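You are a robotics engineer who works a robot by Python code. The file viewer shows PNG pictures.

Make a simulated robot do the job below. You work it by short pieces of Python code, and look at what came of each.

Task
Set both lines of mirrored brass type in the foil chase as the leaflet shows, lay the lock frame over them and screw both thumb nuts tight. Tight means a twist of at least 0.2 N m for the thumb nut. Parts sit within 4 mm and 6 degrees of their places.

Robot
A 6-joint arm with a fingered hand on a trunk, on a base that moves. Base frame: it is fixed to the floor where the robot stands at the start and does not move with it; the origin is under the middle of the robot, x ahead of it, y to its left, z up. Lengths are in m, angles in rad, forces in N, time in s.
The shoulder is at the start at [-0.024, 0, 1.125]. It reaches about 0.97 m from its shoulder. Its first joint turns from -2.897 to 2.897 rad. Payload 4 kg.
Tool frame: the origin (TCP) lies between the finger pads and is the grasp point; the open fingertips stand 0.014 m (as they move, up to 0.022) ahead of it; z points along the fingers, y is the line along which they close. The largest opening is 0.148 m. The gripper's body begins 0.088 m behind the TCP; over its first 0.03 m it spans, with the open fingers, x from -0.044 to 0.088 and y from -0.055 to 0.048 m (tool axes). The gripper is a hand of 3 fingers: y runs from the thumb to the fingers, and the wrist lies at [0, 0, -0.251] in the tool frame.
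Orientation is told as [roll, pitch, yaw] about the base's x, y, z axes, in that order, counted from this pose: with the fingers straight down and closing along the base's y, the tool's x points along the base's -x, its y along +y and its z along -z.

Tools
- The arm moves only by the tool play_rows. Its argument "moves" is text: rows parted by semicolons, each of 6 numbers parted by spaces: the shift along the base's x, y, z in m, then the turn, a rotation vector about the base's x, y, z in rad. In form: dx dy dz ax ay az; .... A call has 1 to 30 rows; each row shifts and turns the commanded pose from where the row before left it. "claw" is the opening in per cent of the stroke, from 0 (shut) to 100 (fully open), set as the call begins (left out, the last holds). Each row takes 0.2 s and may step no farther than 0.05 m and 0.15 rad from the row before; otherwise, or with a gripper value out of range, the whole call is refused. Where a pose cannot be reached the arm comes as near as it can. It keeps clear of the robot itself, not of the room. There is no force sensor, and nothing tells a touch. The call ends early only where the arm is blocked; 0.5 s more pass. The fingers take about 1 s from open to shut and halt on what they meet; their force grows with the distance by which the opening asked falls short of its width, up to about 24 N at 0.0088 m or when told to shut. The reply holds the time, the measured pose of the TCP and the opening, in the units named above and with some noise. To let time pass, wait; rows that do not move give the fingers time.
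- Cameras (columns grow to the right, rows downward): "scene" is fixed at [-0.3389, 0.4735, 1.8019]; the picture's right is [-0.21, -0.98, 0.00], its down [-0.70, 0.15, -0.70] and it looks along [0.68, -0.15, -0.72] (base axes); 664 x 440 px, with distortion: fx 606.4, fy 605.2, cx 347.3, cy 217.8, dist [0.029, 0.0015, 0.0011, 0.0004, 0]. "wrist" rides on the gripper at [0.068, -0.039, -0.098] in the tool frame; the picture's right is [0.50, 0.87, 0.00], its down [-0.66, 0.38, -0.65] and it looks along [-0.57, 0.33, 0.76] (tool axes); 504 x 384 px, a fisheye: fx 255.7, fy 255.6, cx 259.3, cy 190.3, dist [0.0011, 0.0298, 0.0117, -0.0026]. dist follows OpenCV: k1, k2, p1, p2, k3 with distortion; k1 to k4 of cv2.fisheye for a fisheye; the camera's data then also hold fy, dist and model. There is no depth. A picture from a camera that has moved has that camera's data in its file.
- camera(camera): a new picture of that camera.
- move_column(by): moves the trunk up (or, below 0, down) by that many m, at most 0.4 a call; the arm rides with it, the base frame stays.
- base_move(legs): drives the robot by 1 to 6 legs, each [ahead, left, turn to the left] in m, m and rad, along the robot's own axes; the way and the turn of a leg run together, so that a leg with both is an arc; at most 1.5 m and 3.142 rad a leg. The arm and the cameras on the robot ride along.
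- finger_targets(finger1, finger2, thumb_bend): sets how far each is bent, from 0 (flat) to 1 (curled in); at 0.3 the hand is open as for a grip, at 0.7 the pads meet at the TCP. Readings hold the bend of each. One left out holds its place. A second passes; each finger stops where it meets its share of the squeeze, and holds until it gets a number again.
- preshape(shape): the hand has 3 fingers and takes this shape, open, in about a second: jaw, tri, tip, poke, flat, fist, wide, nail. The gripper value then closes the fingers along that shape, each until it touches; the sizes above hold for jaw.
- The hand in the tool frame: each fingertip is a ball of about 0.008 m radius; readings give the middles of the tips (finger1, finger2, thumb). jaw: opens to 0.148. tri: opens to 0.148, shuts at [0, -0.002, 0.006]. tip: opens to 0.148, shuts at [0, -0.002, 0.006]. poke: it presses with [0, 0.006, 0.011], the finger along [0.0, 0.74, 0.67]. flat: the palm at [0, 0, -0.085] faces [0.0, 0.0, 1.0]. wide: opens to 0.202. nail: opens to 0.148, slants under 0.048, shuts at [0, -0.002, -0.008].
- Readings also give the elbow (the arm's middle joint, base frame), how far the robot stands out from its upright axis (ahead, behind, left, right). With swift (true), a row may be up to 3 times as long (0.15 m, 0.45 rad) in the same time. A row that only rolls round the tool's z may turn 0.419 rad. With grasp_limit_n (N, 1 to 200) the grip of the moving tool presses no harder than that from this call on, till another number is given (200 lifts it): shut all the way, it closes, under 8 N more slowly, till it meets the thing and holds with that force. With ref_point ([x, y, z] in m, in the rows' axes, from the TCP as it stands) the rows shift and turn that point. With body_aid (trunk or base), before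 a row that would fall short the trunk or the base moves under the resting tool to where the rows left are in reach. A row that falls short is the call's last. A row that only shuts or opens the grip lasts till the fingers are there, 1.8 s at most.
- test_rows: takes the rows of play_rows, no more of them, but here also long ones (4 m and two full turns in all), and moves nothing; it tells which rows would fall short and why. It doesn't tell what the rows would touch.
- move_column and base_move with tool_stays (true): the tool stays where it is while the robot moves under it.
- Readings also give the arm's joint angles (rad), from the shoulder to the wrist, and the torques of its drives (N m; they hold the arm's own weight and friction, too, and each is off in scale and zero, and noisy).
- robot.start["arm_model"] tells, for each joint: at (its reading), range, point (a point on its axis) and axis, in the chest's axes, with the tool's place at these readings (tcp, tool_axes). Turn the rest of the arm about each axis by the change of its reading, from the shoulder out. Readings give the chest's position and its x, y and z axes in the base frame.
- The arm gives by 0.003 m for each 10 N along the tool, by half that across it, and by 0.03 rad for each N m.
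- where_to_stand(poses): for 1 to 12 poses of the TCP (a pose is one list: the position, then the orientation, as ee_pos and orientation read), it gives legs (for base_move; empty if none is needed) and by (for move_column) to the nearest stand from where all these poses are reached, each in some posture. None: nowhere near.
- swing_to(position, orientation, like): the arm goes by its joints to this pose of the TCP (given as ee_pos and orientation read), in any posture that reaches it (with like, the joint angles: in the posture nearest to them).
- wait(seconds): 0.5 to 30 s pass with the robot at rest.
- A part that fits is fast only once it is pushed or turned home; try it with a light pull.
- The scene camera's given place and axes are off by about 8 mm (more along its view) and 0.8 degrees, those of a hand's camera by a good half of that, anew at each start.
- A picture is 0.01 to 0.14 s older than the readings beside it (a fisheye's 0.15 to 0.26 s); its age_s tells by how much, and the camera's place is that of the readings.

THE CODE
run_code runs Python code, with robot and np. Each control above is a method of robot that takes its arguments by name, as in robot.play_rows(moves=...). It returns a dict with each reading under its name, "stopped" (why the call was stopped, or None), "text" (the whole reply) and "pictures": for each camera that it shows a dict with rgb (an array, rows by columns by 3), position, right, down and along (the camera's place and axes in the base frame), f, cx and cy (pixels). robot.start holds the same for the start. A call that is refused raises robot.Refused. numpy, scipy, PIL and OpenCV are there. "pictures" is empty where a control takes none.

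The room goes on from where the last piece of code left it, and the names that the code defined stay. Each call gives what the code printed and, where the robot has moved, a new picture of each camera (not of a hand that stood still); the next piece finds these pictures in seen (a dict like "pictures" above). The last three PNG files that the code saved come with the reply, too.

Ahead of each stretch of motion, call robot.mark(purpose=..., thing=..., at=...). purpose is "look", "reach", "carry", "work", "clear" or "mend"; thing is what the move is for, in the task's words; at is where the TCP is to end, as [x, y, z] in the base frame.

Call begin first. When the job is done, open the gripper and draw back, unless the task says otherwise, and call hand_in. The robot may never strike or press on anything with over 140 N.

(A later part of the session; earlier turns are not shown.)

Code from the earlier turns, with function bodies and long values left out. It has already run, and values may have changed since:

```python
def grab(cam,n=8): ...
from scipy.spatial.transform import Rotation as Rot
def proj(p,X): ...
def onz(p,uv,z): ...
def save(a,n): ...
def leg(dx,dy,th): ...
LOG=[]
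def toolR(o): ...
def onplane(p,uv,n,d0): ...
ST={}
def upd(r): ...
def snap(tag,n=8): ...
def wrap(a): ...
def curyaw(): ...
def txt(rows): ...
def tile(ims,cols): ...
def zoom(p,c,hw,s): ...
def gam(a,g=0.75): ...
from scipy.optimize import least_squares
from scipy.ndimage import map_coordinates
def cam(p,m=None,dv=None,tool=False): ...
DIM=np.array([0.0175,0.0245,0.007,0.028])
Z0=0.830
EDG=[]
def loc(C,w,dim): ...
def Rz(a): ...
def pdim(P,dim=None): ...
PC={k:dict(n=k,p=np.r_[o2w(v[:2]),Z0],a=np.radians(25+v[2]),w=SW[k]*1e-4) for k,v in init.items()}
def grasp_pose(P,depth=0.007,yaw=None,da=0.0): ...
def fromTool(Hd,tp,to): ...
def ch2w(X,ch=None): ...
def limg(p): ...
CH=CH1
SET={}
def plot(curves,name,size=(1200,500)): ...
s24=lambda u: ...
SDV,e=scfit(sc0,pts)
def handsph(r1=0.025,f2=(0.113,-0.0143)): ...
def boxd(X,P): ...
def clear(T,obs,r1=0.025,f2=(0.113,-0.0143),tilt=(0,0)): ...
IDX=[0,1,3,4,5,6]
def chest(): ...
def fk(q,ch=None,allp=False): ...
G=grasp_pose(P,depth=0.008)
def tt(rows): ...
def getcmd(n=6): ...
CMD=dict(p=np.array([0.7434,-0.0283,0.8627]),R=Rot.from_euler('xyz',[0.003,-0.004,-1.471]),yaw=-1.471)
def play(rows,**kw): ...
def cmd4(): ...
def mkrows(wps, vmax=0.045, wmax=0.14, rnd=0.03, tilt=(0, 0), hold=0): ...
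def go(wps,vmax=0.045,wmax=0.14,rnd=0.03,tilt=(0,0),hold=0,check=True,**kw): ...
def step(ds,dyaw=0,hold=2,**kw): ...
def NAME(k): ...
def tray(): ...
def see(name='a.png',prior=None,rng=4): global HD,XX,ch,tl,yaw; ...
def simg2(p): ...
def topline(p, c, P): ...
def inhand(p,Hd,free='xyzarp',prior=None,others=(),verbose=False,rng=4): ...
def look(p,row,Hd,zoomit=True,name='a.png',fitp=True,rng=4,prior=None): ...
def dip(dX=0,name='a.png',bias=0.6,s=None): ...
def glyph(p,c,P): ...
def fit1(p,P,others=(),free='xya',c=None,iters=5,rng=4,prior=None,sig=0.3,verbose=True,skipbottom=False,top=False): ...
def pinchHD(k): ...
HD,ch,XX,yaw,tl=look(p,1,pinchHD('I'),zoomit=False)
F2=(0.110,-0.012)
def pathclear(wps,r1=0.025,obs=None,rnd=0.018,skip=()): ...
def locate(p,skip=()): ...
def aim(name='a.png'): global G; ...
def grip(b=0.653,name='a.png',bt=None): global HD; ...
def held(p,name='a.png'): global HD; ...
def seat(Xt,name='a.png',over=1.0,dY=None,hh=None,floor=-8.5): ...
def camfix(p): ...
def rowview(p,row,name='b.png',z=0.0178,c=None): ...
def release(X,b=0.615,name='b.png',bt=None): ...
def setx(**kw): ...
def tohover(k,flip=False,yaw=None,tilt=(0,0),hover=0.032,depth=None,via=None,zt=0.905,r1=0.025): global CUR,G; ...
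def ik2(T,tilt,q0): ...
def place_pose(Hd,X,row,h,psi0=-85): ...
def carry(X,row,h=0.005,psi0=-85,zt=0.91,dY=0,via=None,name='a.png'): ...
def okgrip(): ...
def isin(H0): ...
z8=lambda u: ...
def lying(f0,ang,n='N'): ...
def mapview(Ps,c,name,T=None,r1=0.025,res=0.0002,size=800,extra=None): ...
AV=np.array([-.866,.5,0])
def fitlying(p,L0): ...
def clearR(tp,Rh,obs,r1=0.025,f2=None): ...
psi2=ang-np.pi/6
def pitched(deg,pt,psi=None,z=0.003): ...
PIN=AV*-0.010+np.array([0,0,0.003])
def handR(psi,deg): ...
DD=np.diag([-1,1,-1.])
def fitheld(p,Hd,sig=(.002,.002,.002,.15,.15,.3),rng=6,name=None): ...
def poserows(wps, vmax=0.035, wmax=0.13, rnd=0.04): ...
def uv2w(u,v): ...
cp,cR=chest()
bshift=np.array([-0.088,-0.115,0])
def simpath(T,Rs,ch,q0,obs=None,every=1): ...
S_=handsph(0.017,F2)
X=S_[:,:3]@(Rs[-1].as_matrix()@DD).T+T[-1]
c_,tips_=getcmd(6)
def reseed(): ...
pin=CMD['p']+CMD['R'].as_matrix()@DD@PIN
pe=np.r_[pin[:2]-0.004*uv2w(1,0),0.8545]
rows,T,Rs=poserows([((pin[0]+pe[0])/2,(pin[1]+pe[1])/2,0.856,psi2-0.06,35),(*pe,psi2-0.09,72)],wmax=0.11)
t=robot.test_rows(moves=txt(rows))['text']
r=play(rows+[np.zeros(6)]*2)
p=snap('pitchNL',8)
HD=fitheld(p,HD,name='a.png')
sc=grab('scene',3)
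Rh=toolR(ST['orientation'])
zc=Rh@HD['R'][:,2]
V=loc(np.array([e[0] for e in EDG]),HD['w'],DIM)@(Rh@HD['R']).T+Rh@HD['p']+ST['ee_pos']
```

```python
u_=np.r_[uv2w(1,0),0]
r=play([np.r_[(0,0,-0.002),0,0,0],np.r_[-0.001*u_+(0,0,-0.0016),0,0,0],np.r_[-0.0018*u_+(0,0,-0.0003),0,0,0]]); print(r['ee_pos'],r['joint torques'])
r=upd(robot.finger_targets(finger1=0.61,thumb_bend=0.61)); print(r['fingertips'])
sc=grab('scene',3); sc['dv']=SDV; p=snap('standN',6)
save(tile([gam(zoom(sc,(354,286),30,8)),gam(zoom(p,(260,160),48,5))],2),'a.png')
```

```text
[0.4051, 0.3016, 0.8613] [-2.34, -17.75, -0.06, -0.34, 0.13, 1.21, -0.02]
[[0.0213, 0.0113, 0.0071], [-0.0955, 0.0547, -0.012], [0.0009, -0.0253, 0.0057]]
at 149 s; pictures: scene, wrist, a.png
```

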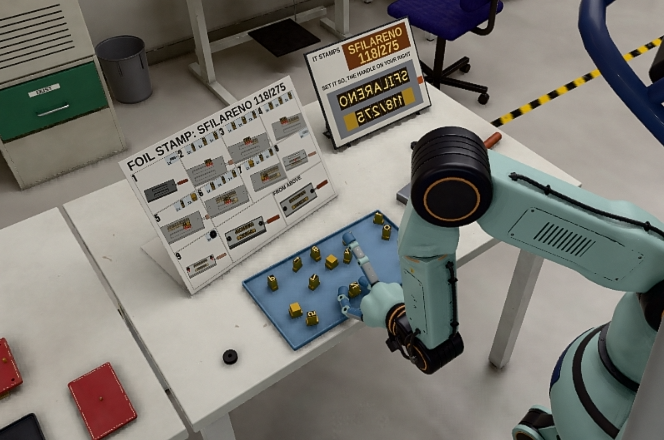

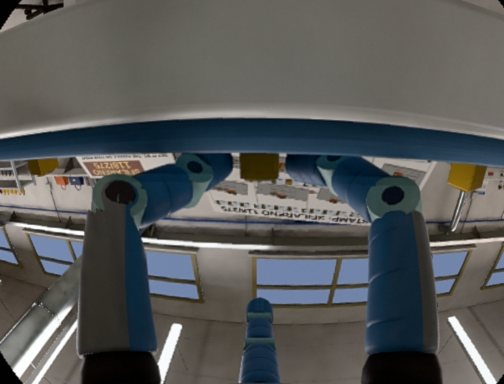

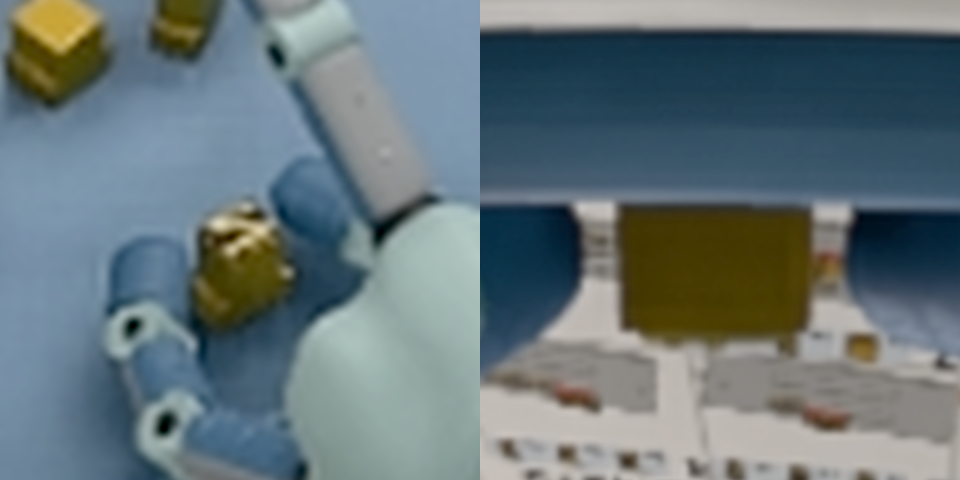

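```python
cs=cam(sc); t_=onz(cs,np.array((240,228))/8+(324,256),Z0+0.0278); print(t_)
PC['N'].update(p=np.r_[t_[:2],Z0],a=psi2-0.09+np.radians(120),gone=False); PC['N'].pop('tilt',None)
pin=CMD['p']+CMD['R'].as_matrix()@DD@PIN; ps=psi2-0.09
rows,T,Rs=poserows([(*pin[:2],0.882,ps,66),(*t_[:2],0.895,ps,25),(*t_[:2],0.8835,ps,0)],wmax=0.12,rnd=0.012)
_=simpath(T,Rs,None,ST['joint angles'],tray(),2); t=robot.test_rows(moves=txt(rows))['text']; print(t)
assert t.startswith('every')
robot.mark(purpose='mend',thing='brass type N',at=(T[-1]-(0,0,0.032)).round(4).tolist())
r=play(rows+[np.zeros(6)]*2); print(r['ee_pos'],CMD['p'],r['orientation'],np.degrees(r['joint angles']).round(0))
CUR=dict(k='N',flip=False,depth=0.0085,tilt=(0,0))
p=aim()
```

```text
[0.40317384 0.29915343 0.8573102 ]
[0.405 0.301 0.861] [ -36.   53.  129. -129.   81.  124.] ([(-3.5, 'N', 0), (45.7, '5', 0)], 'lowest', [0.8369, 0.9164, 0.7828])
[0.407 0.302 0.89 ] [ -35.   41.  133. -129.   66.  117.] ([(13.4, 'N', 0), (54.6, '5', 0)], 'lowest', [0.8693, 0.9567, 0.8331])
[0.408 0.302 0.896] [ -32.   33.  132. -125.   48.  107.] ([(20.4, 'N', 0), (61.0, '7', 0)], 'lowest', [0.8765, 0.9728, 0.87])
[0.409 0.302 0.899] [ -28.   28.  127. -112.   30.   89.] ([(24.1, 'N', 0), (63.3, '7', 0)], 'lowest', [0.8802, 0.9661, 0.9027])
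[0.411 0.302 0.899] [-23.  26. 121. -74.  19.  48.] ([(25.4, 'N', 0), (64.5, '7', 0)], 'lowest', [0.8815, 0.9479, 0.9311])
[0.412 0.302 0.895] [-19.  28. 112. -25.  24.  -3.] ([(23.0, 'N', 0), (63.6, '7', 0)], 'lowest', [0.8789, 0.9226, 0.9517])
[0.412 0.303 0.888] [-16.  32. 104.  -6.  35. -24.] ([(18.1, 'N', 0), (39.7, '8', 1)], 'lowest', [0.8738, 0.896, 0.9478])
[0.412 0.303 0.886] [-16.  33. 102.  -3.  38. -26.] ([(17.1, 'N', 0), (34.3, '8', 1)], 'lowest', [0.8728, 0.8905, 0.9465])
every row is in reach
fingertips at the last pose, as now bent (base frame): [[0.394, 0.318, 0.881], [0.515, 0.343, 0.899], [0.409, 0.278, 0.881]]
[0.4118, 0.3034, 0.8862] [0.41247556 0.30278492 0.88650687] [0.005, 0.005, -0.156] [-16.  33.   0. 102.  -3.  38. -26.]
view 10 [ 0.2  0.5  1.  -0.  -2.   1.9] actual-cmd [-0.4  1.1  0.7]
N n 109 rms 0.13 x 0.36(0.07) y 0.27(0.06) a 1.00(0.54)  
shift [  1.9  -0.3 -32.7] dyaw 1.2
at 152 s; pictures: scene, wrist, a.png
```

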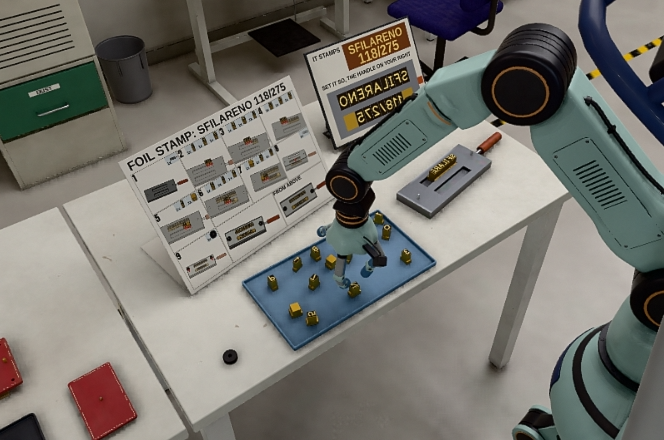

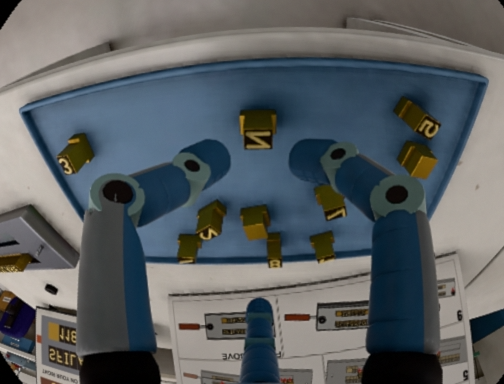

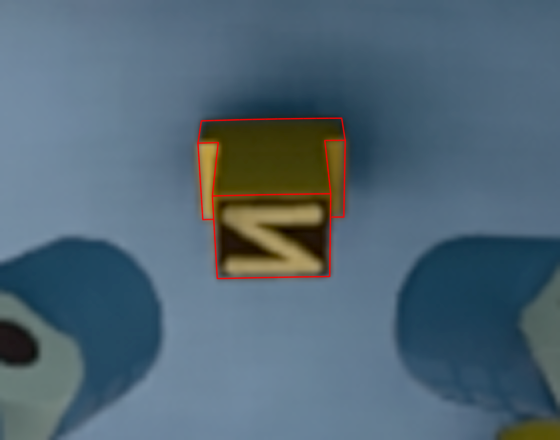

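```python
print(clear(G,[O for O in tray() if O['n']!='N'],0.026,F2))
p=grip(b=0.657,name='b.png'); okgrip(); assert HD['p'][2]<0.0266
OFFC=np.array([0.0005,0.0005,0.0])
p=carry(-0.0435,1,dY=0.0)
```

```text
[(2.8, '8', 1), (16.3, 'Q1', 1)]
t 153.3 pos [0.4143, 0.3032, 0.8534] ori [0.002, -0.004, -0.134] read-cmd [-0.   0.7 -0.4] q [-16.  36. 102.  -4.  34. -27.]
[0.65, 0.05, 0.65] 0.0155
view 9 [ 0.1 -0.3  1.1 -0.7 -0.4  0.8] actual-cmd [-0.1  0.4  0.9]
N n 85 rms 0.21 x 0.66(0.07) y -0.53(0.07) a -1.84(0.48)  
in hand a,b,z [-11.    0.2  25.2]
t 157.6 pos [0.6909, 0.0471, 0.8747] ori [0.001, 0.0, -1.44] read-cmd [ 1.1 -2.2 -2.4] q [23. 46. 77.  4. 50.  4.]
N n 58 rms 0.16 x 0.69(0.55) y 0.52(0.07) z -0.06(0.38) a 6.06(0.45) r 0.98(0.47) p -0.56(1.64) top 28 -1 glyph 13.8
chase shift [-0.11 -1.19 -0.83] -0.22 147 | foot X -40.04 dY 0.85 h 3.41 yaw 6.35 leanX -0.3 leanY -1.1
actual-cmd [ 2.2 -1.6 -1.5]
at 158 s; pictures: scene, wrist, b.png, a.png
```

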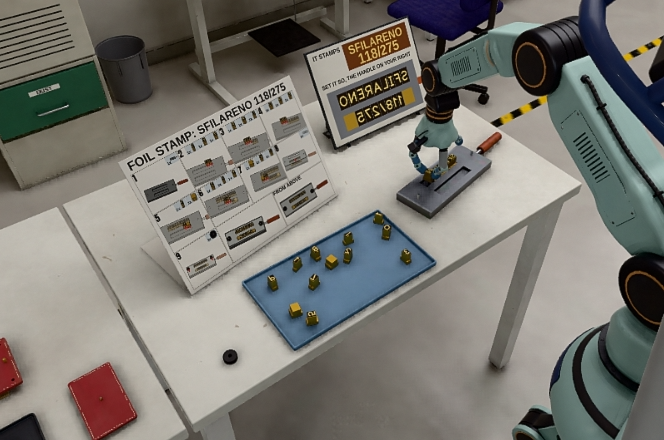

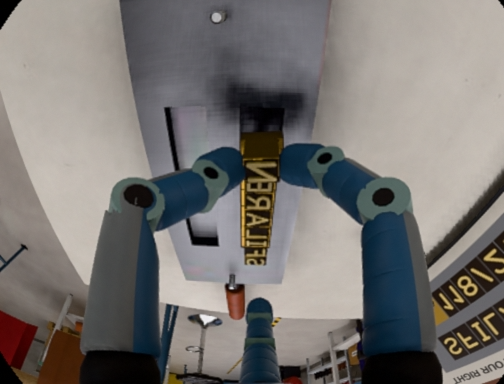

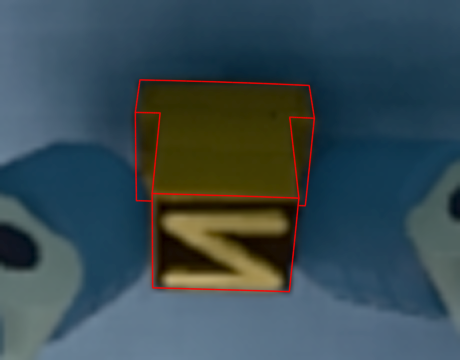

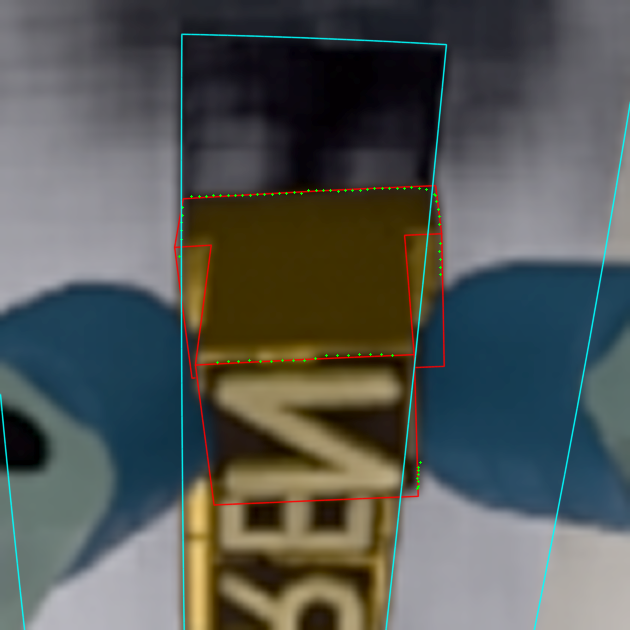

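```python
def fix(dX=0,Yt=0.0,dz=0.0,name='a.png'):
    dY=Yt-(XX[1]-CUR['row']*CH['pitch']/2)*1000; off=fromTool(HD,(0,0,0),ST['orientation'])['p']; dy=-yaw
    d=Rz(CH['a']-np.pi/2)@np.array([dX,dY,dz])/1000+off-Rz(dy)@off
    r=play([np.r_[d/2,0,0,dy/2]]*2+[np.zeros(6)]*2); return see(name)
p=fix(dX=-0.5,Yt=0.6,dz=-0.5)
```

```text
N n 56 rms 0.18 x 0.07(0.45) y 0.00(0.07) z -0.18(0.38) a 0.33(0.47) r 0.43(0.47) p 0.10(1.20) top 27 -1 glyph 14.0
chase shift [-0.28  0.14 -1.03] 0.04 153 | foot X -42.25 dY 0.06 h 3.51 yaw 0.25 leanX -0.5 leanY -1.5
actual-cmd [ 0.4 -0.5 -0.7]
at 159 s; pictures: scene, wrist, a.png
```

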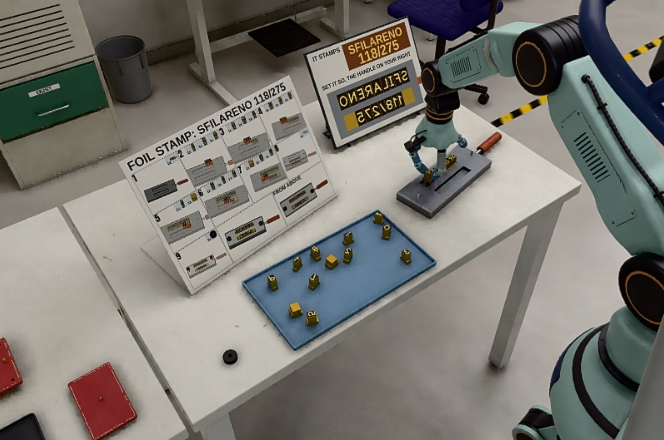

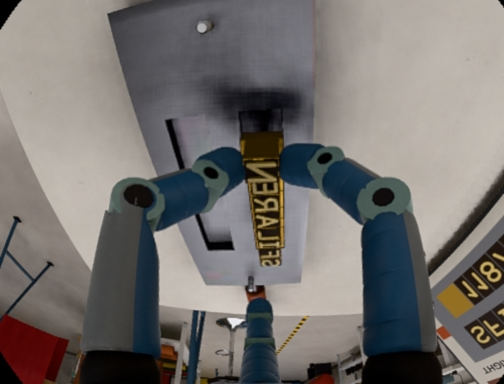

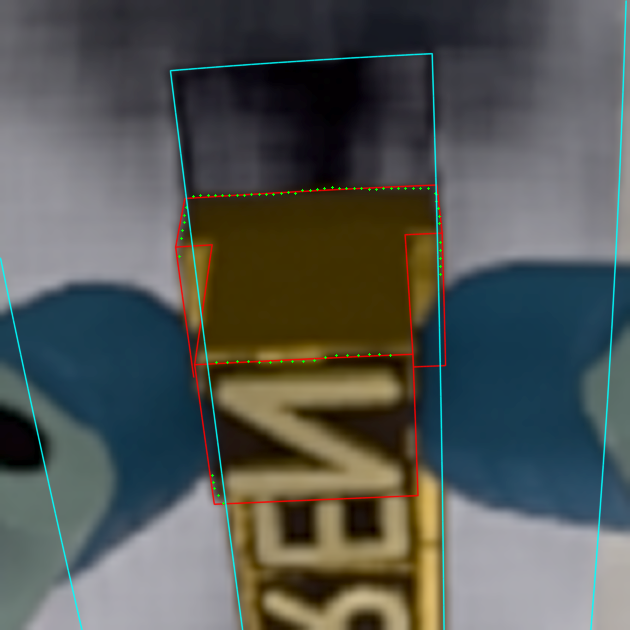

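```python
H0=dict(HD); p=dip(name='b.png',bias=0.45)
if isin(H0): p=seat(-0.0362,over=3.0,floor=-8.2)
```

```text
t 159.9 asked [ 0.   -0.41 -7.21] dyaw 0.0 tips [0.0155, 0.0097, 0.0056] [0.0, -0.0162, 0.0059] tau -22.5 -6.17
N n 64 rms 0.17 x -0.09(0.64) y 0.16(0.07) z 0.04(0.71) a 1.41(0.42) r 1.42(0.37) p -0.26(1.64) top 27 -1 glyph 14.3
chase shift [ 0.68  0.27 -0.77] -0.04 156 | foot X -42.86 dY 0.33 h -1.79 yaw 1.75 leanX -0.8 leanY -2.9
actual-cmd [0.  0.  1.1]
in moved in hand 0.04
t 161.0 asked [ 9.66  0.39 -6.41] tips [0.0168, 0.0083, 0.0062] [0.0, -0.0162, 0.0059] tau -22.84 -5.96
if unmoved in the hand: X -33.64 dY 0.36 h -8.09
at 161 s; pictures: scene, wrist, b.png, a.png
```

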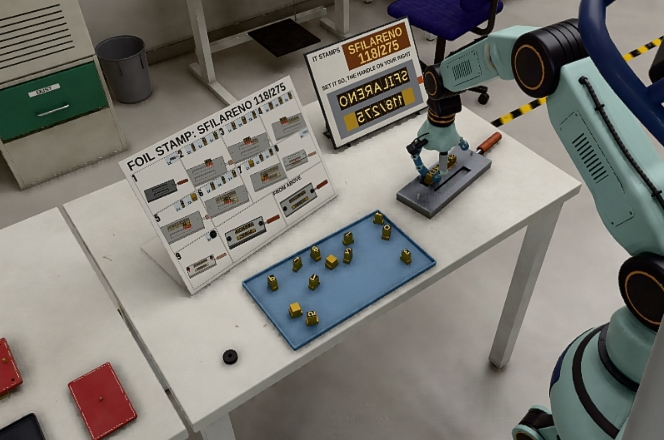

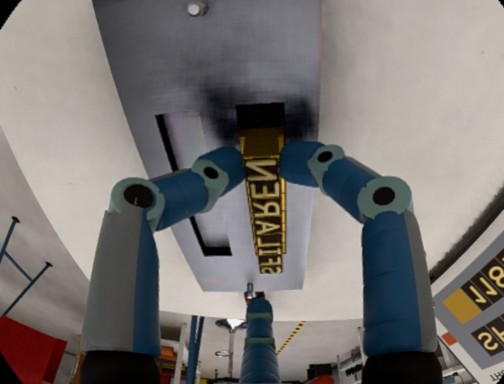

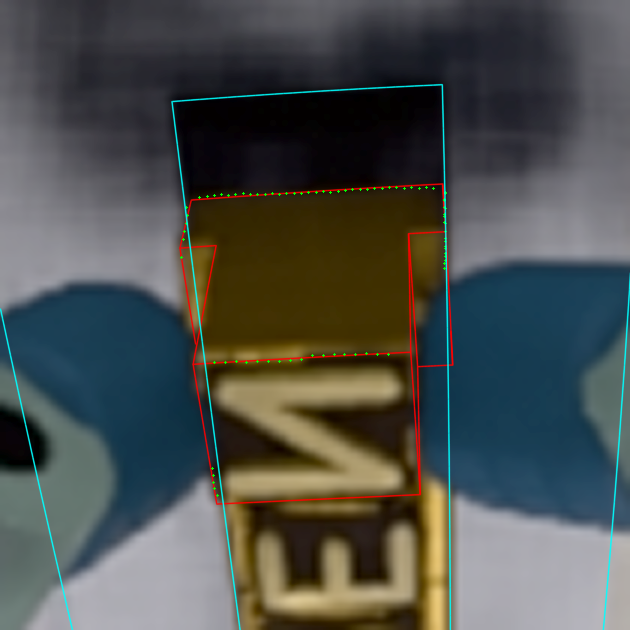

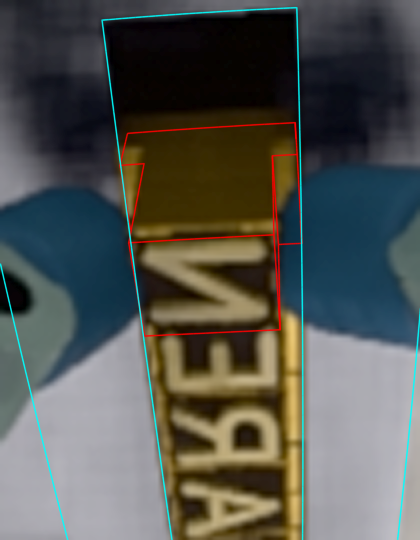

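```python
p=release(-0.0362)
c=camfix(p)
def along(p,c,Y,z,X0,X1,img=None):
    X=np.arange(X0,X1,0.0001); YY=np.linspace(Y[0],Y[1],15); G_=np.stack(np.broadcast_arrays(X[None,:],YY[:,None],z),-1); uv=proj(c,ch2w(G_))
    return X*1000,map_coordinates(limg(p) if img is None else img,[uv[...,1],uv[...,0]],order=3).mean(0)
plot([along(p,c,(0.0105,0.012),0.0,-0.066,-0.035),along(p,c,(0.030,0.0315),0.0,-0.066,-0.035),along(p,c,(0.016,0.026),0.0182,-0.066,-0.035)],'c.png',(930,300))
OFFT=np.array([0.0003,0.0003,0.0])
r=tohover('O',depth=0.0085)
p=aim()
```

```text
path (4.5, 'E', 0, 0) grasp [(4.8, '1b', 0), (47.7, '3', 0)]
t 164.6 pos [0.5395, 0.1857, 0.8859] ori [0.004, -0.004, -2.61] read-cmd [-0.2  0.4 -0.6] q [ 4. 34. 98.  1. 40. 92.]
view 5 [ 1.3 -0.   1.4  0.5  0.1  0. ] actual-cmd [1.1 0.4 0.8]
O n 115 rms 0.22 x -0.10(0.06) y 0.09(0.07) a 0.43(0.50)  
shift [ -0.8  -0.  -32.7] dyaw 0.5
at 165 s; pictures: scene, wrist, b.png, c.png, a.png
```

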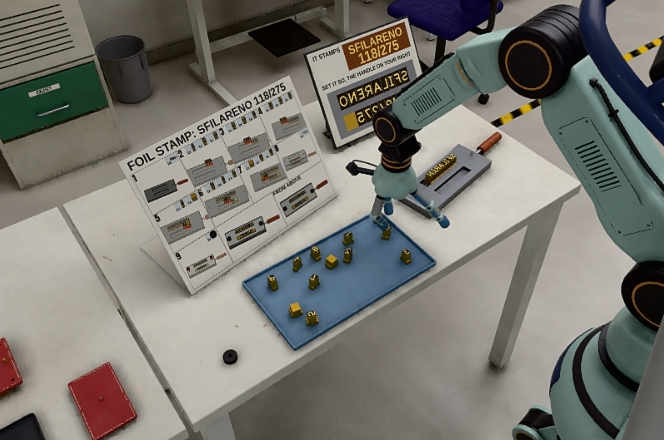

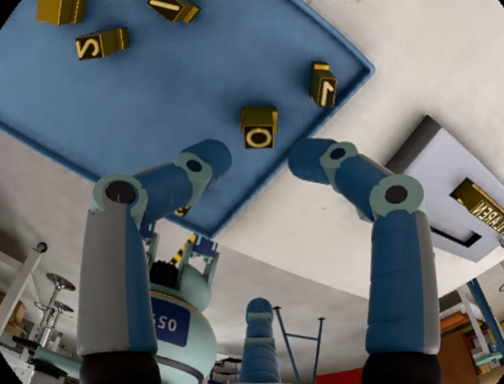

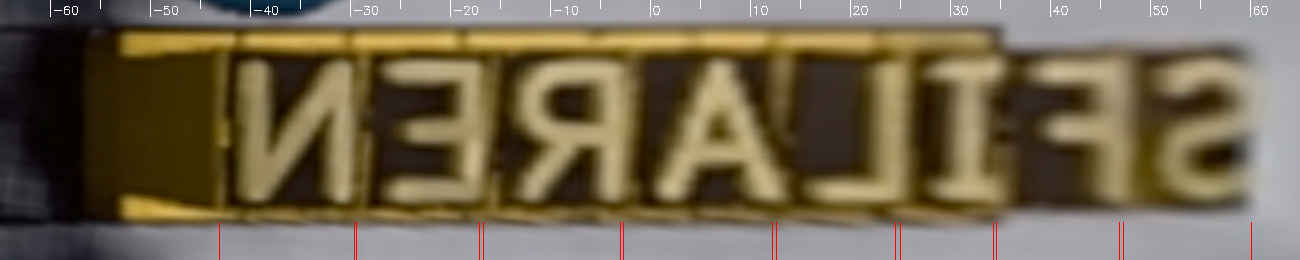

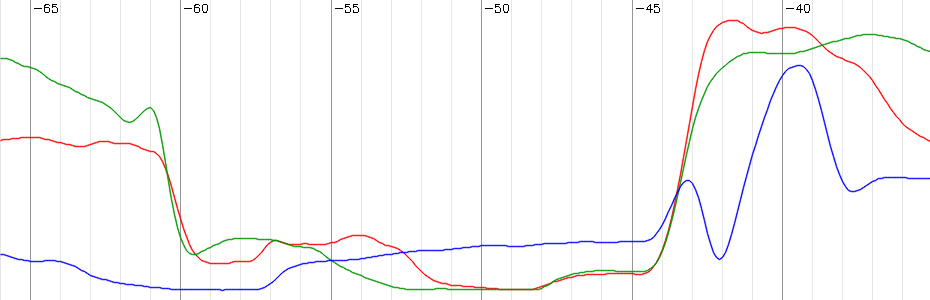

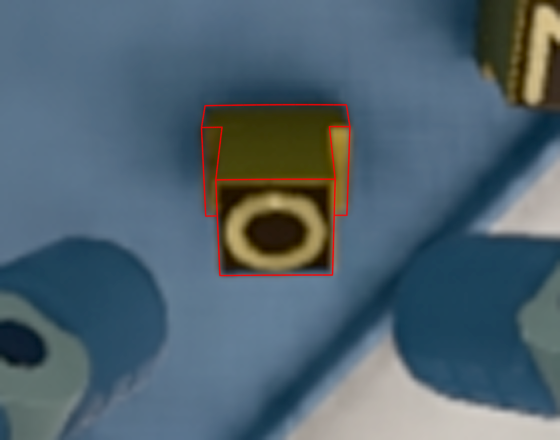

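```python
setx(S=54.0,F=41.3,I=30.4,L=19.4,A=5.4,R=-9.2,E=-22.6,N=-36.3)
def expect(Hd,yaw_deg=2.5):
    # the piece settles a little turned, as the thumb catches up
    A=Rz(-np.pi/6)@DD; R=A@Hd['R']; a=wrap(2*(np.arctan2(R[1,1],R[0,1])-np.pi/2))/2
    return dict(Hd,R=A.T@Rz(np.radians(yaw_deg)-a)@R)
p=grip(b=0.657,name='b.png'); okgrip(); assert HD['p'][2]<0.0268
HD=expect(HD,3.0); OFFC=np.array([0.0012,-0.0008,-0.0008])
p=carry(-0.057,1,dY=0.0,h=0.0055)
```

```text
t 165.8 pos [0.5397, 0.1846, 0.8539] ori [0.002, -0.006, -2.6] read-cmd [ 0.8 -0.7  0.2] q [ 4. 38. 99.  1. 36. 92.]
[0.65, 0.05, 0.65] 0.0157
view 4 [-0.3 -0.3  0.8  0.2 -0.2 -0.4] actual-cmd [ 0.4 -1.   1. ]
O n 93 rms 0.18 x -0.09(0.06) y -0.26(0.06) a 0.71(0.42)  
in hand a,b,z [-12.6   0.1  25.2]
t 169.8 pos [0.6812, 0.0595, 0.8778] ori [0.0, -0.004, -1.525] read-cmd [-0.2 -0.3 -0.6] q [21. 45. 79.  3. 49. 11.]
O n 56 rms 0.25 x 1.09(0.55) y -0.11(0.08) z -0.10(0.38) a 0.58(0.50) r -0.50(0.52) p -0.01(1.67) top 28 -1 glyph 14.0
chase shift [-0.13 -1.44 -0.93] -0.25 142 | foot X -57.04 dY -0.08 h 6.52 yaw 0.91 leanX 0.2 leanY 0.6
actual-cmd [1.  0.4 0.4]
at 170 s; pictures: scene, wrist, b.png, a.png
```

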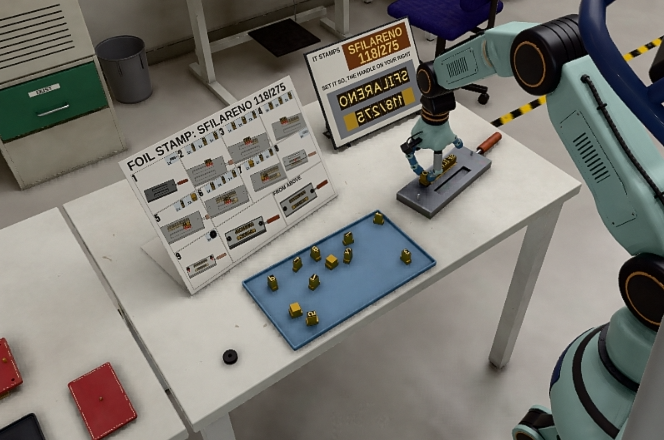

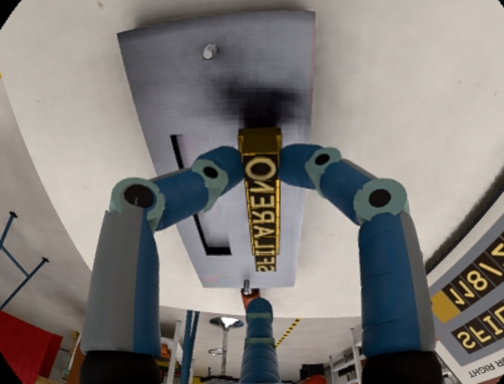

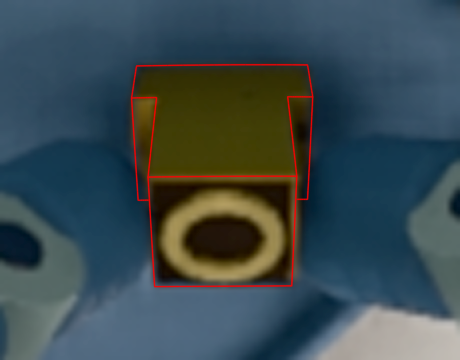

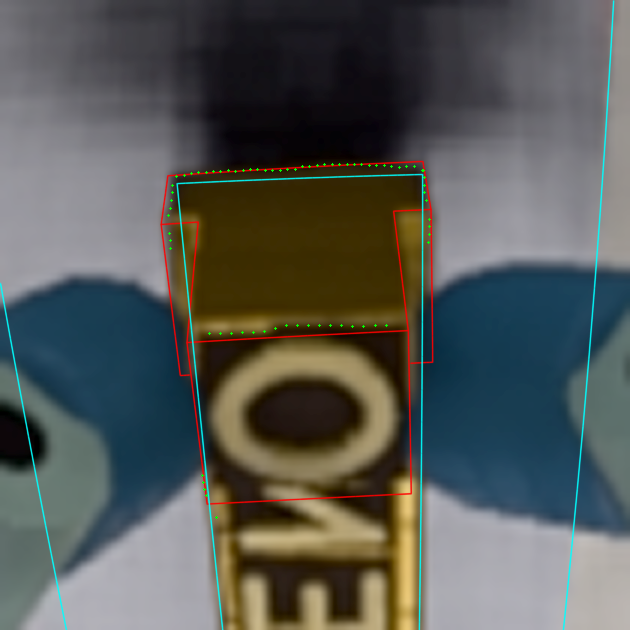

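```python
p=fix(dX=5.6,Yt=0.3,dz=-4.0)
c=camfix(p)
plot([along(p,c,(0.013,0.029),0.0,-0.072,-0.05),along(p,c,(0.013,0.029),0.0,-0.072,-0.05,simg2(p)+60)],'b.png',(660,250))
```

```text
O n 51 rms 0.18 x -0.21(0.55) y 0.02(0.08) z -0.19(0.39) a 0.25(0.45) r 0.53(0.50) p -0.06(1.68) top 34 -1 glyph 14.0
chase shift [ 0.29  0.31 -1.01] -0.04 147 | foot X -51.91 dY 0.30 h 2.71 yaw 0.21 leanX 0.0 leanY -0.0
actual-cmd [0.4 0.5 0.7]
at 171 s; pictures: scene, wrist, a.png, b.png
```

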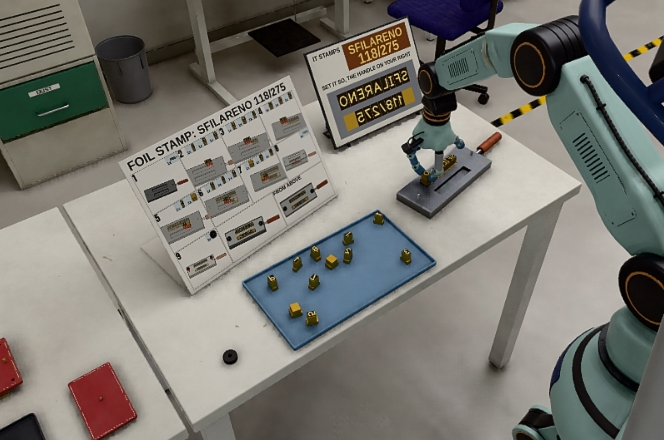

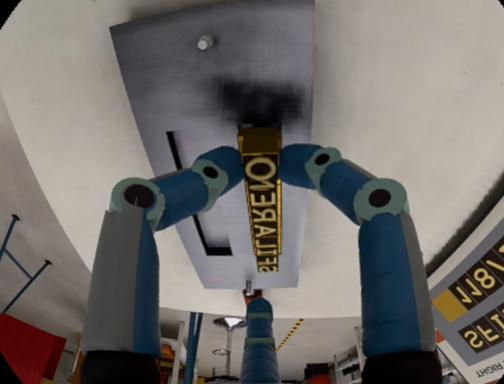

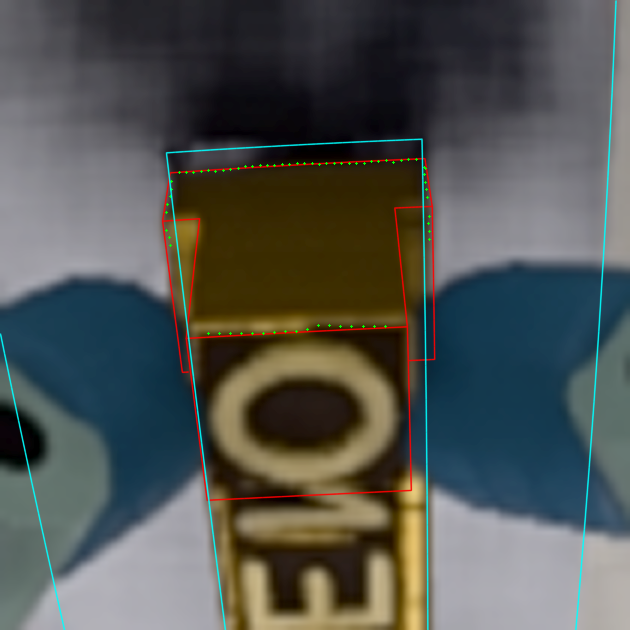

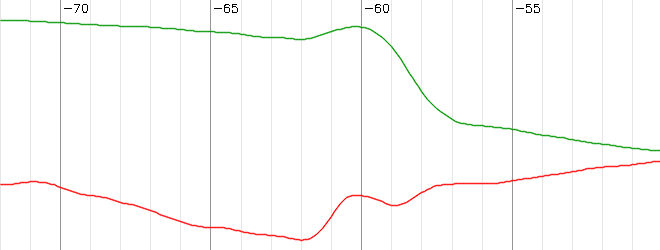

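```python
H0=dict(HD); p=dip(dX=0.8,s=-1,bias=0.45); isin(H0)
```

```text
t 172.0 asked [ 0.8  -0.65 -6.41] dyaw 0.0 tips [0.0154, 0.0084, 0.0054] [0.0003, -0.0167, 0.0055] tau -22.5 -5.72
O n 57 rms 0.17 x -0.33(0.63) y 0.04(0.07) z -0.59(0.73) a 0.51(0.44) r 1.08(0.44) p -0.12(1.67) top 42 1 glyph 14.1
chase shift [ 0.2   0.14 -1.83] -0.06 153 | foot X -51.42 dY -0.06 h -3.16 yaw 0.74 leanX -0.1 leanY -1.1
actual-cmd [0.3 0.5 1.9]
in moved in hand -0.54
at 172 s; pictures: scene, wrist, a.png
```

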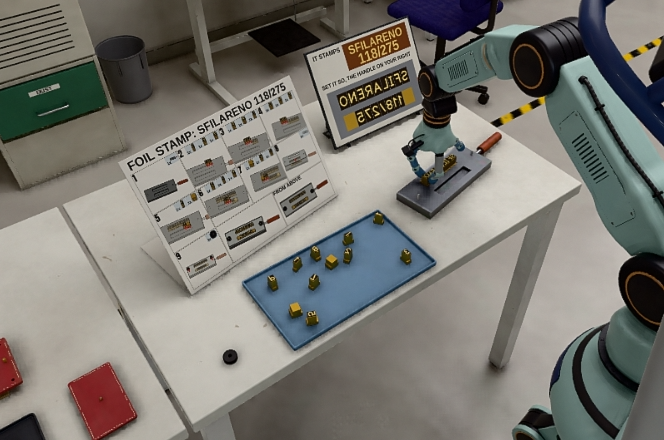

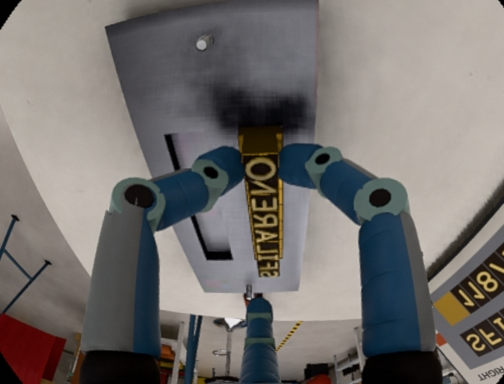

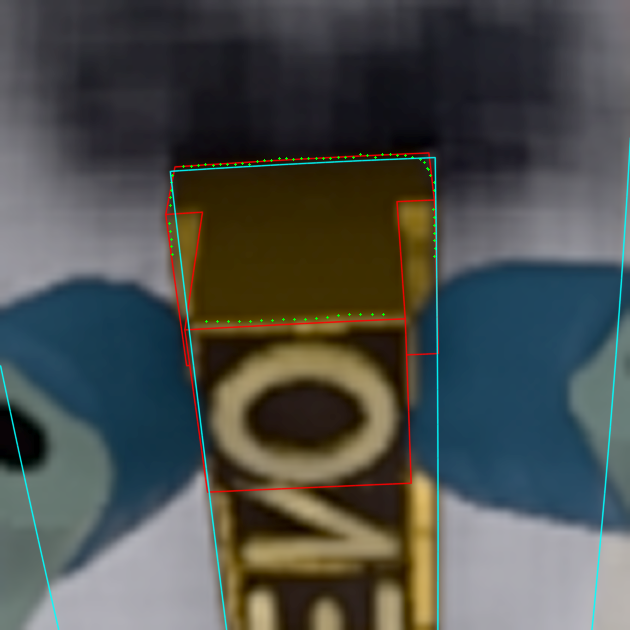

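```python
p=seat(-0.0517,over=0,hh=-2.6,floor=-8.8)
```

```text
t 172.9 asked [-0.28  0.24 -6.2 ] tips [0.0154, 0.0084, 0.0054] [0.0003, -0.0167, 0.0055] tau -21.68 -5.05
if unmoved in the hand: X -51.37 dY -0.04 h -10.37
at 173 s; pictures: scene, wrist, a.png
```

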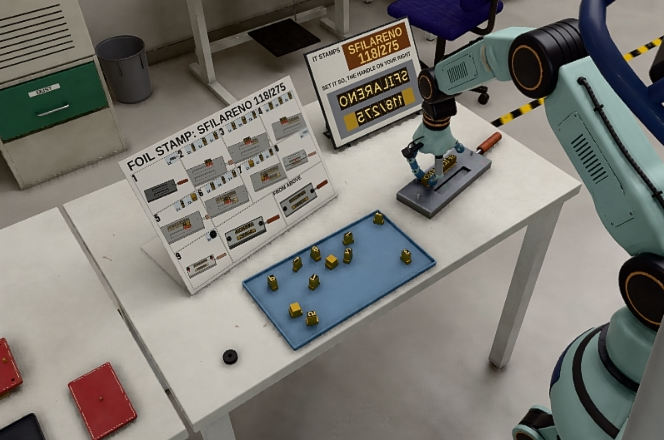

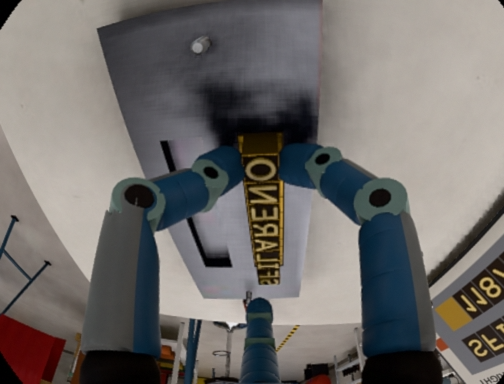

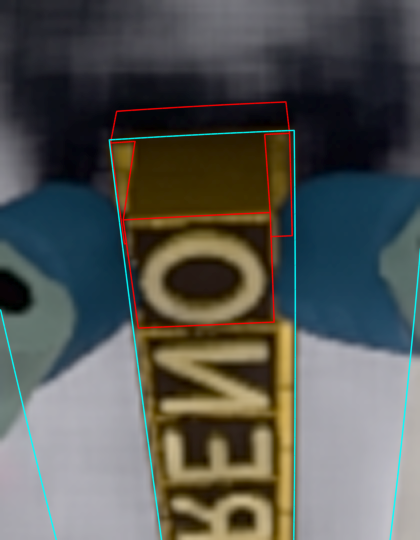

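```python
p=release(-0.0517,b=0.622)
pp=[q for q in LOG if q['tag']=='lowO'][-1]; ct=cam(pp,tool=True)
for n,u,nrm,h in(('th knuckle',(139,196),(1,0,0),0.0095),('th distal',(210.5,172),(1,0,0),0.0085),('f1 knuckle',(380,198),(.5,-.866,0),0.0095),('f1 distal',(322,159),(.5,-.866,0),0.0085)):
    x=onplane(ct,u,nrm,h); x=x-np.array(nrm)*h; print(n,round(np.hypot(*x[:2])*1000,1),round(x[2]*1000,1))
for dep in(0.0062,):
    P=dict(PC['Q1'],a=PC['Q1']['a']+np.pi); G_=grasp_pose(P,depth=dep); print(np.degrees(G_[3]),clear(G_,[O for O in tray() if O['n']!='Q1'],0.0236,F2))
for z in(0.0252,0.0245,0.023):
    T=np.r_[ch2w((0.02+0.011,-0.021,-0.0089+z)),np.radians(-84.5)]; print(z,[clear(T,list(SET.values()),r1,F2)[0] for r1 in(0.0172,0.0195,0.0236)])
```

```text
th knuckle 48.6 -44.2
th distal 27.8 -17.3
f1 knuckle 47.8 -44.5
f1 distal 34.1 -12.3
-175.10991659461175 [(2.9, '2', 0), (18.9, '7', 0)]
0.0252 [(0.8, 'L', 0), (-0.4, 'L', 0), (-2.9, 'L', 0)]
0.0245 [(0.4, 'L', 0), (-0.6, 'L', 0), (-3.2, 'L', 0)]
0.023 [(-0.6, 'L', 0), (-1.6, 'L', 0), (-3.7, 'L', 0)]
at 174 s; pictures: scene, wrist, b.png
```

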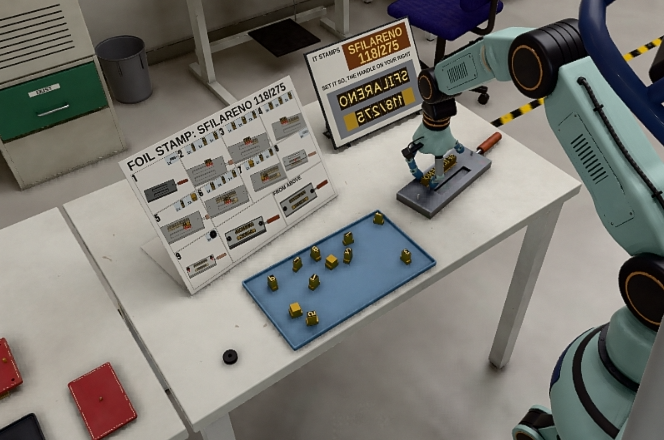

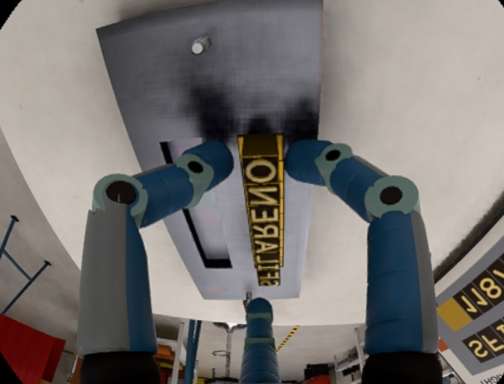

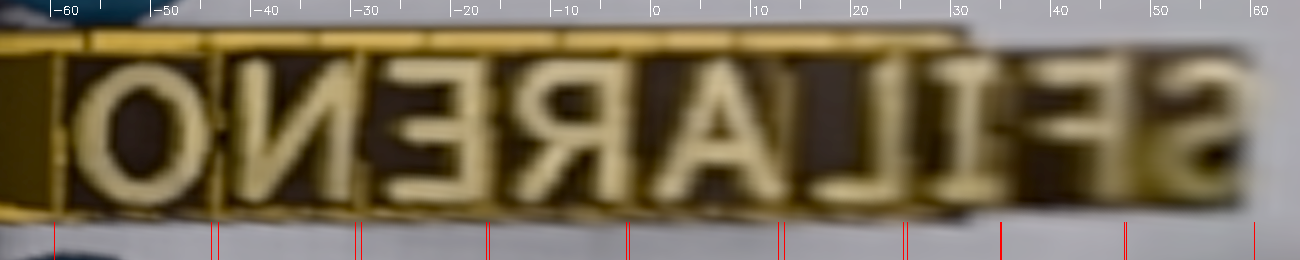

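```python
r=tohover('Q1',flip=True,yaw=-175,depth=0.0062,r1=0.0236,hover=0.036)
p=aim()
print(pdim(PC['Q1']),PC['Q1']['w'])
```

```text
path (2.5, 'S', 1, 0) grasp [(2.9, '2', 0), (18.9, '7', 0)]
t 177.3 pos [0.4768, 0.3225, 0.8881] ori [0.001, -0.001, -3.058] read-cmd [-1.1 -0.9  1.6] q [-12.  39.  88.  -2.  45. 135.]
view 9 [ 0.1 -0.2  0.3 -0.4  2.1 -1.5] actual-cmd [-1.1 -1.   1.8]
Q1 n 114 rms 0.15 x 0.42(0.06) y -0.19(0.06) a -0.79(0.41)  
shift [  1.7   1.3 -37.8] dyaw -0.6
[0.01648388 0.02279287 0.00900177 0.02121995] 0.018534298530632293
at 177 s; pictures: scene, wrist, a.png
```

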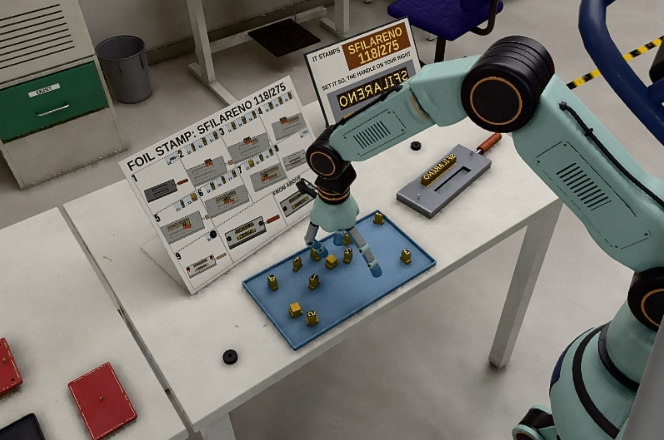

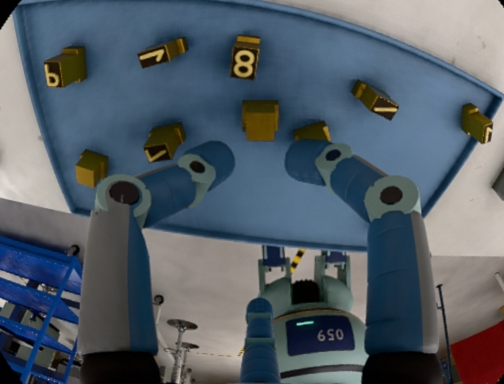

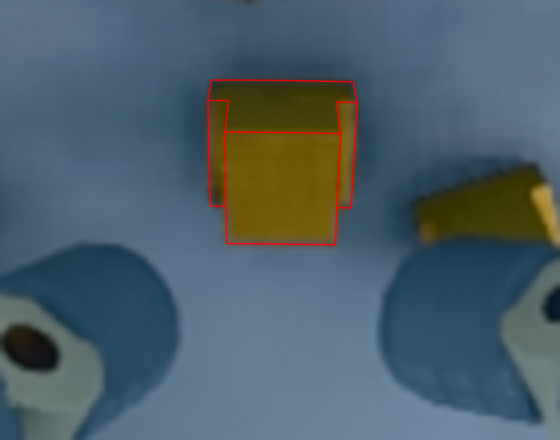

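```python
p=grip(b=0.658,name='b.png'); okgrip()
robot.mark(purpose='carry',thing='brass type blank',at=ch2w((0.06,-0.021,0.014)).round(4).tolist())
r=go([cmd4()+(0,0,0.012,0)],vmax=0.008,hold=1); print(r['fingertips'],r['width'])
p=snap('liftQ1',8); HD=fitheld(p,HD,name='a.png',sig=(.002,.002,.002,.1,.1,.1),rng=4)
```

```text
t 178.4 pos [0.479, 0.3255, 0.8487] ori [0.003, -0.004, -3.066] read-cmd [-0.6  0.9 -0. ] q [-12.  43.  87.  -2.  42. 136.]
[0.66, 0.05, 0.64] 0.015
view 7 [ 0.4 -1.   1.4 -0.8 -0.2 -1. ] actual-cmd [-0.2 -0.2  1.2]
Q1 n 94 rms 0.19 x -1.74(0.06) y -0.61(0.06) a -5.63(0.37)  
in hand a,b,z [-8.3 -0.2 20.4]
t 180.8 pos [0.4799, 0.3253, 0.86] ori [0.001, -0.003, -3.066] read-cmd [ 0.3  0.7 -0.7] q [-12.  42.  87.  -2.  43. 136.]
[[0.0159, 0.0061, 0.0073], [-0.0955, 0.0547, -0.012], [0.0001, -0.0181, 0.007]] 0.015
held fit 85 [-1.8  1.6 -0.7  0.1 -4.9 -0.3] pinch in piece [-0.  -0.8 18.9]
at 181 s; pictures: scene, wrist, b.png, a.png
```

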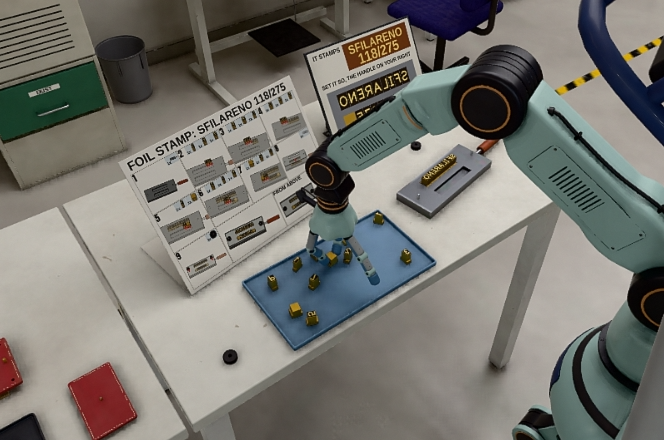

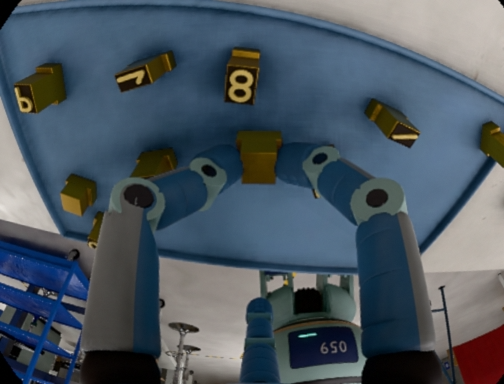

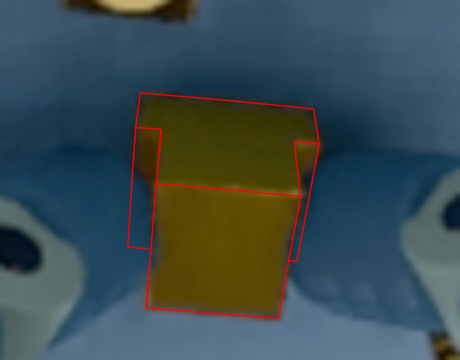

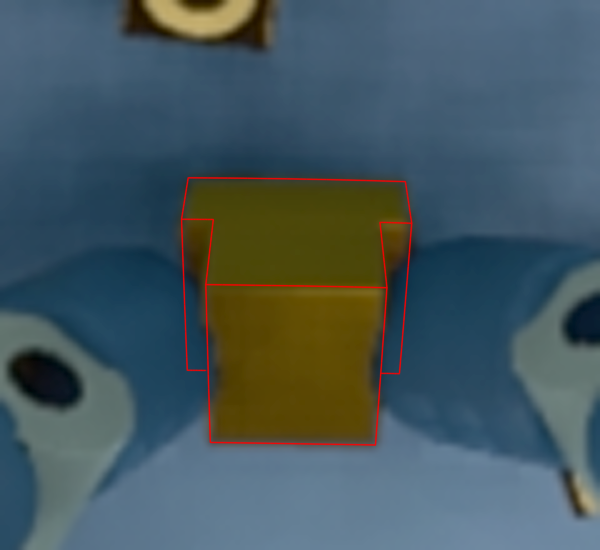

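```python
def carry(X,row,h=0.005,psi0=-85,zt=0.91,dY=0,via=None,name='a.png',vmax=0.04,wmax=0.14):
    T,tv=place_pose(HD,X,row,h,psi0); T[:3]+=Rz(CH['a']-np.pi/2)@(0,dY,0); CUR.update(row=row)
    robot.mark(purpose='carry',thing='brass type '+NAME(CUR['k']),at=(T[:3]-(0,0,h+0.009)).round(4).tolist())
    up=cmd4(); up[2]=zt; T2=T.copy(); T2[2]=max(zt,T[2]+0.001)
    go([up]+(via or [])+[T2,T],rnd=0.012,hold=2,tilt=tv,vmax=vmax,wmax=wmax)
    return see(name)
HD['p']=HD['p']+np.array([0,0,-0.0007])-AV*0.0004
p=carry(0.045,-1,zt=0.90,vmax=0.024,wmax=0.11,h=0.0055)
```

```text
t 185.7 pos [0.7069, -0.0447, 0.8736] ori [0.004, -0.003, -1.461] read-cmd [ 0.1  0.1 -0.8] q [32. 47. 78.  5. 49. -4.]
Q1 n 86 rms 0.12 x -0.12(0.31) y -0.04(0.10) z -0.03(0.35) a 2.25(0.77) r 0.94(1.15) p 0.05(0.94) top 97 1 
chase shift [ 0.35 -1.02 -0.5 ] 0.01 101 | foot X 43.23 dY 0.92 h 5.91 yaw 2.04 leanX -0.3 leanY -1.1
actual-cmd [ 0.7  1.  -0.3]
at 186 s; pictures: scene, wrist, a.png
```

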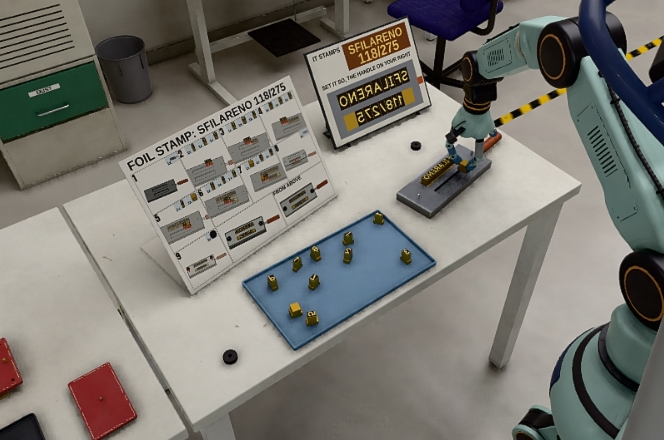

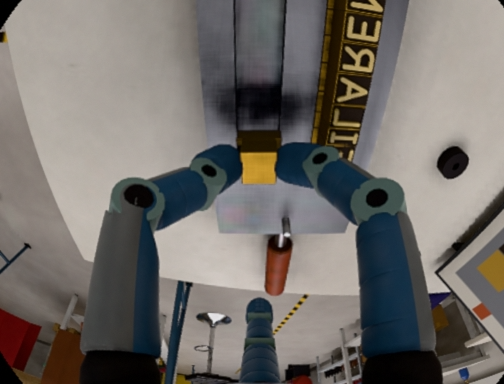

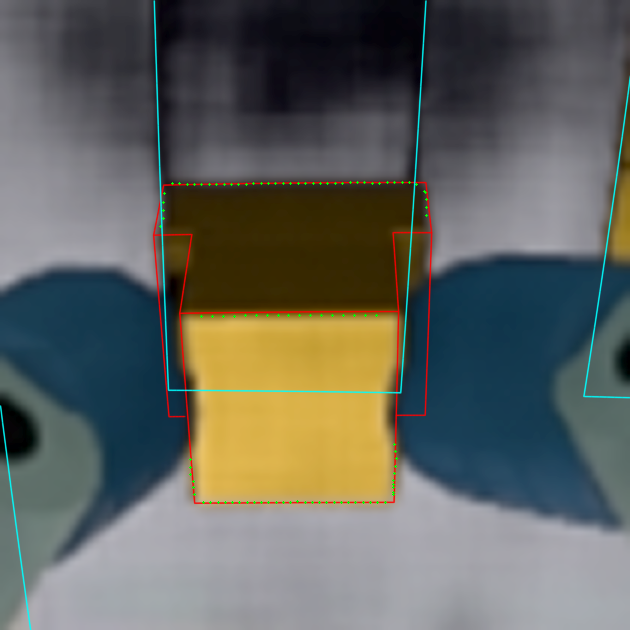

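```python
H0=dict(HD); p=dip(dX=2,s=-1,bias=0.5); isin(H0)
```

```text
t 187.2 asked [ 2.   -1.22 -9.61] dyaw -2.0 tips [0.0159, 0.0061, 0.0073] [0.0001, -0.0181, 0.007] tau -22.79 -5.85
Q1 n 94 rms 0.12 x -0.27(0.45) y 0.06(0.09) z 0.39(0.54) a 0.86(0.65) r 1.29(0.95) p 0.22(1.14) top 95 1 
chase shift [ 0.8   0.25 -0.5 ] 0.02 95 | foot X 45.18 dY 0.11 h -1.88 yaw 1.23 leanX -0.1 leanY -2.4
actual-cmd [0.9 0.8 1.1]
in moved in hand -0.09
at 187 s; pictures: scene, wrist, a.png
```

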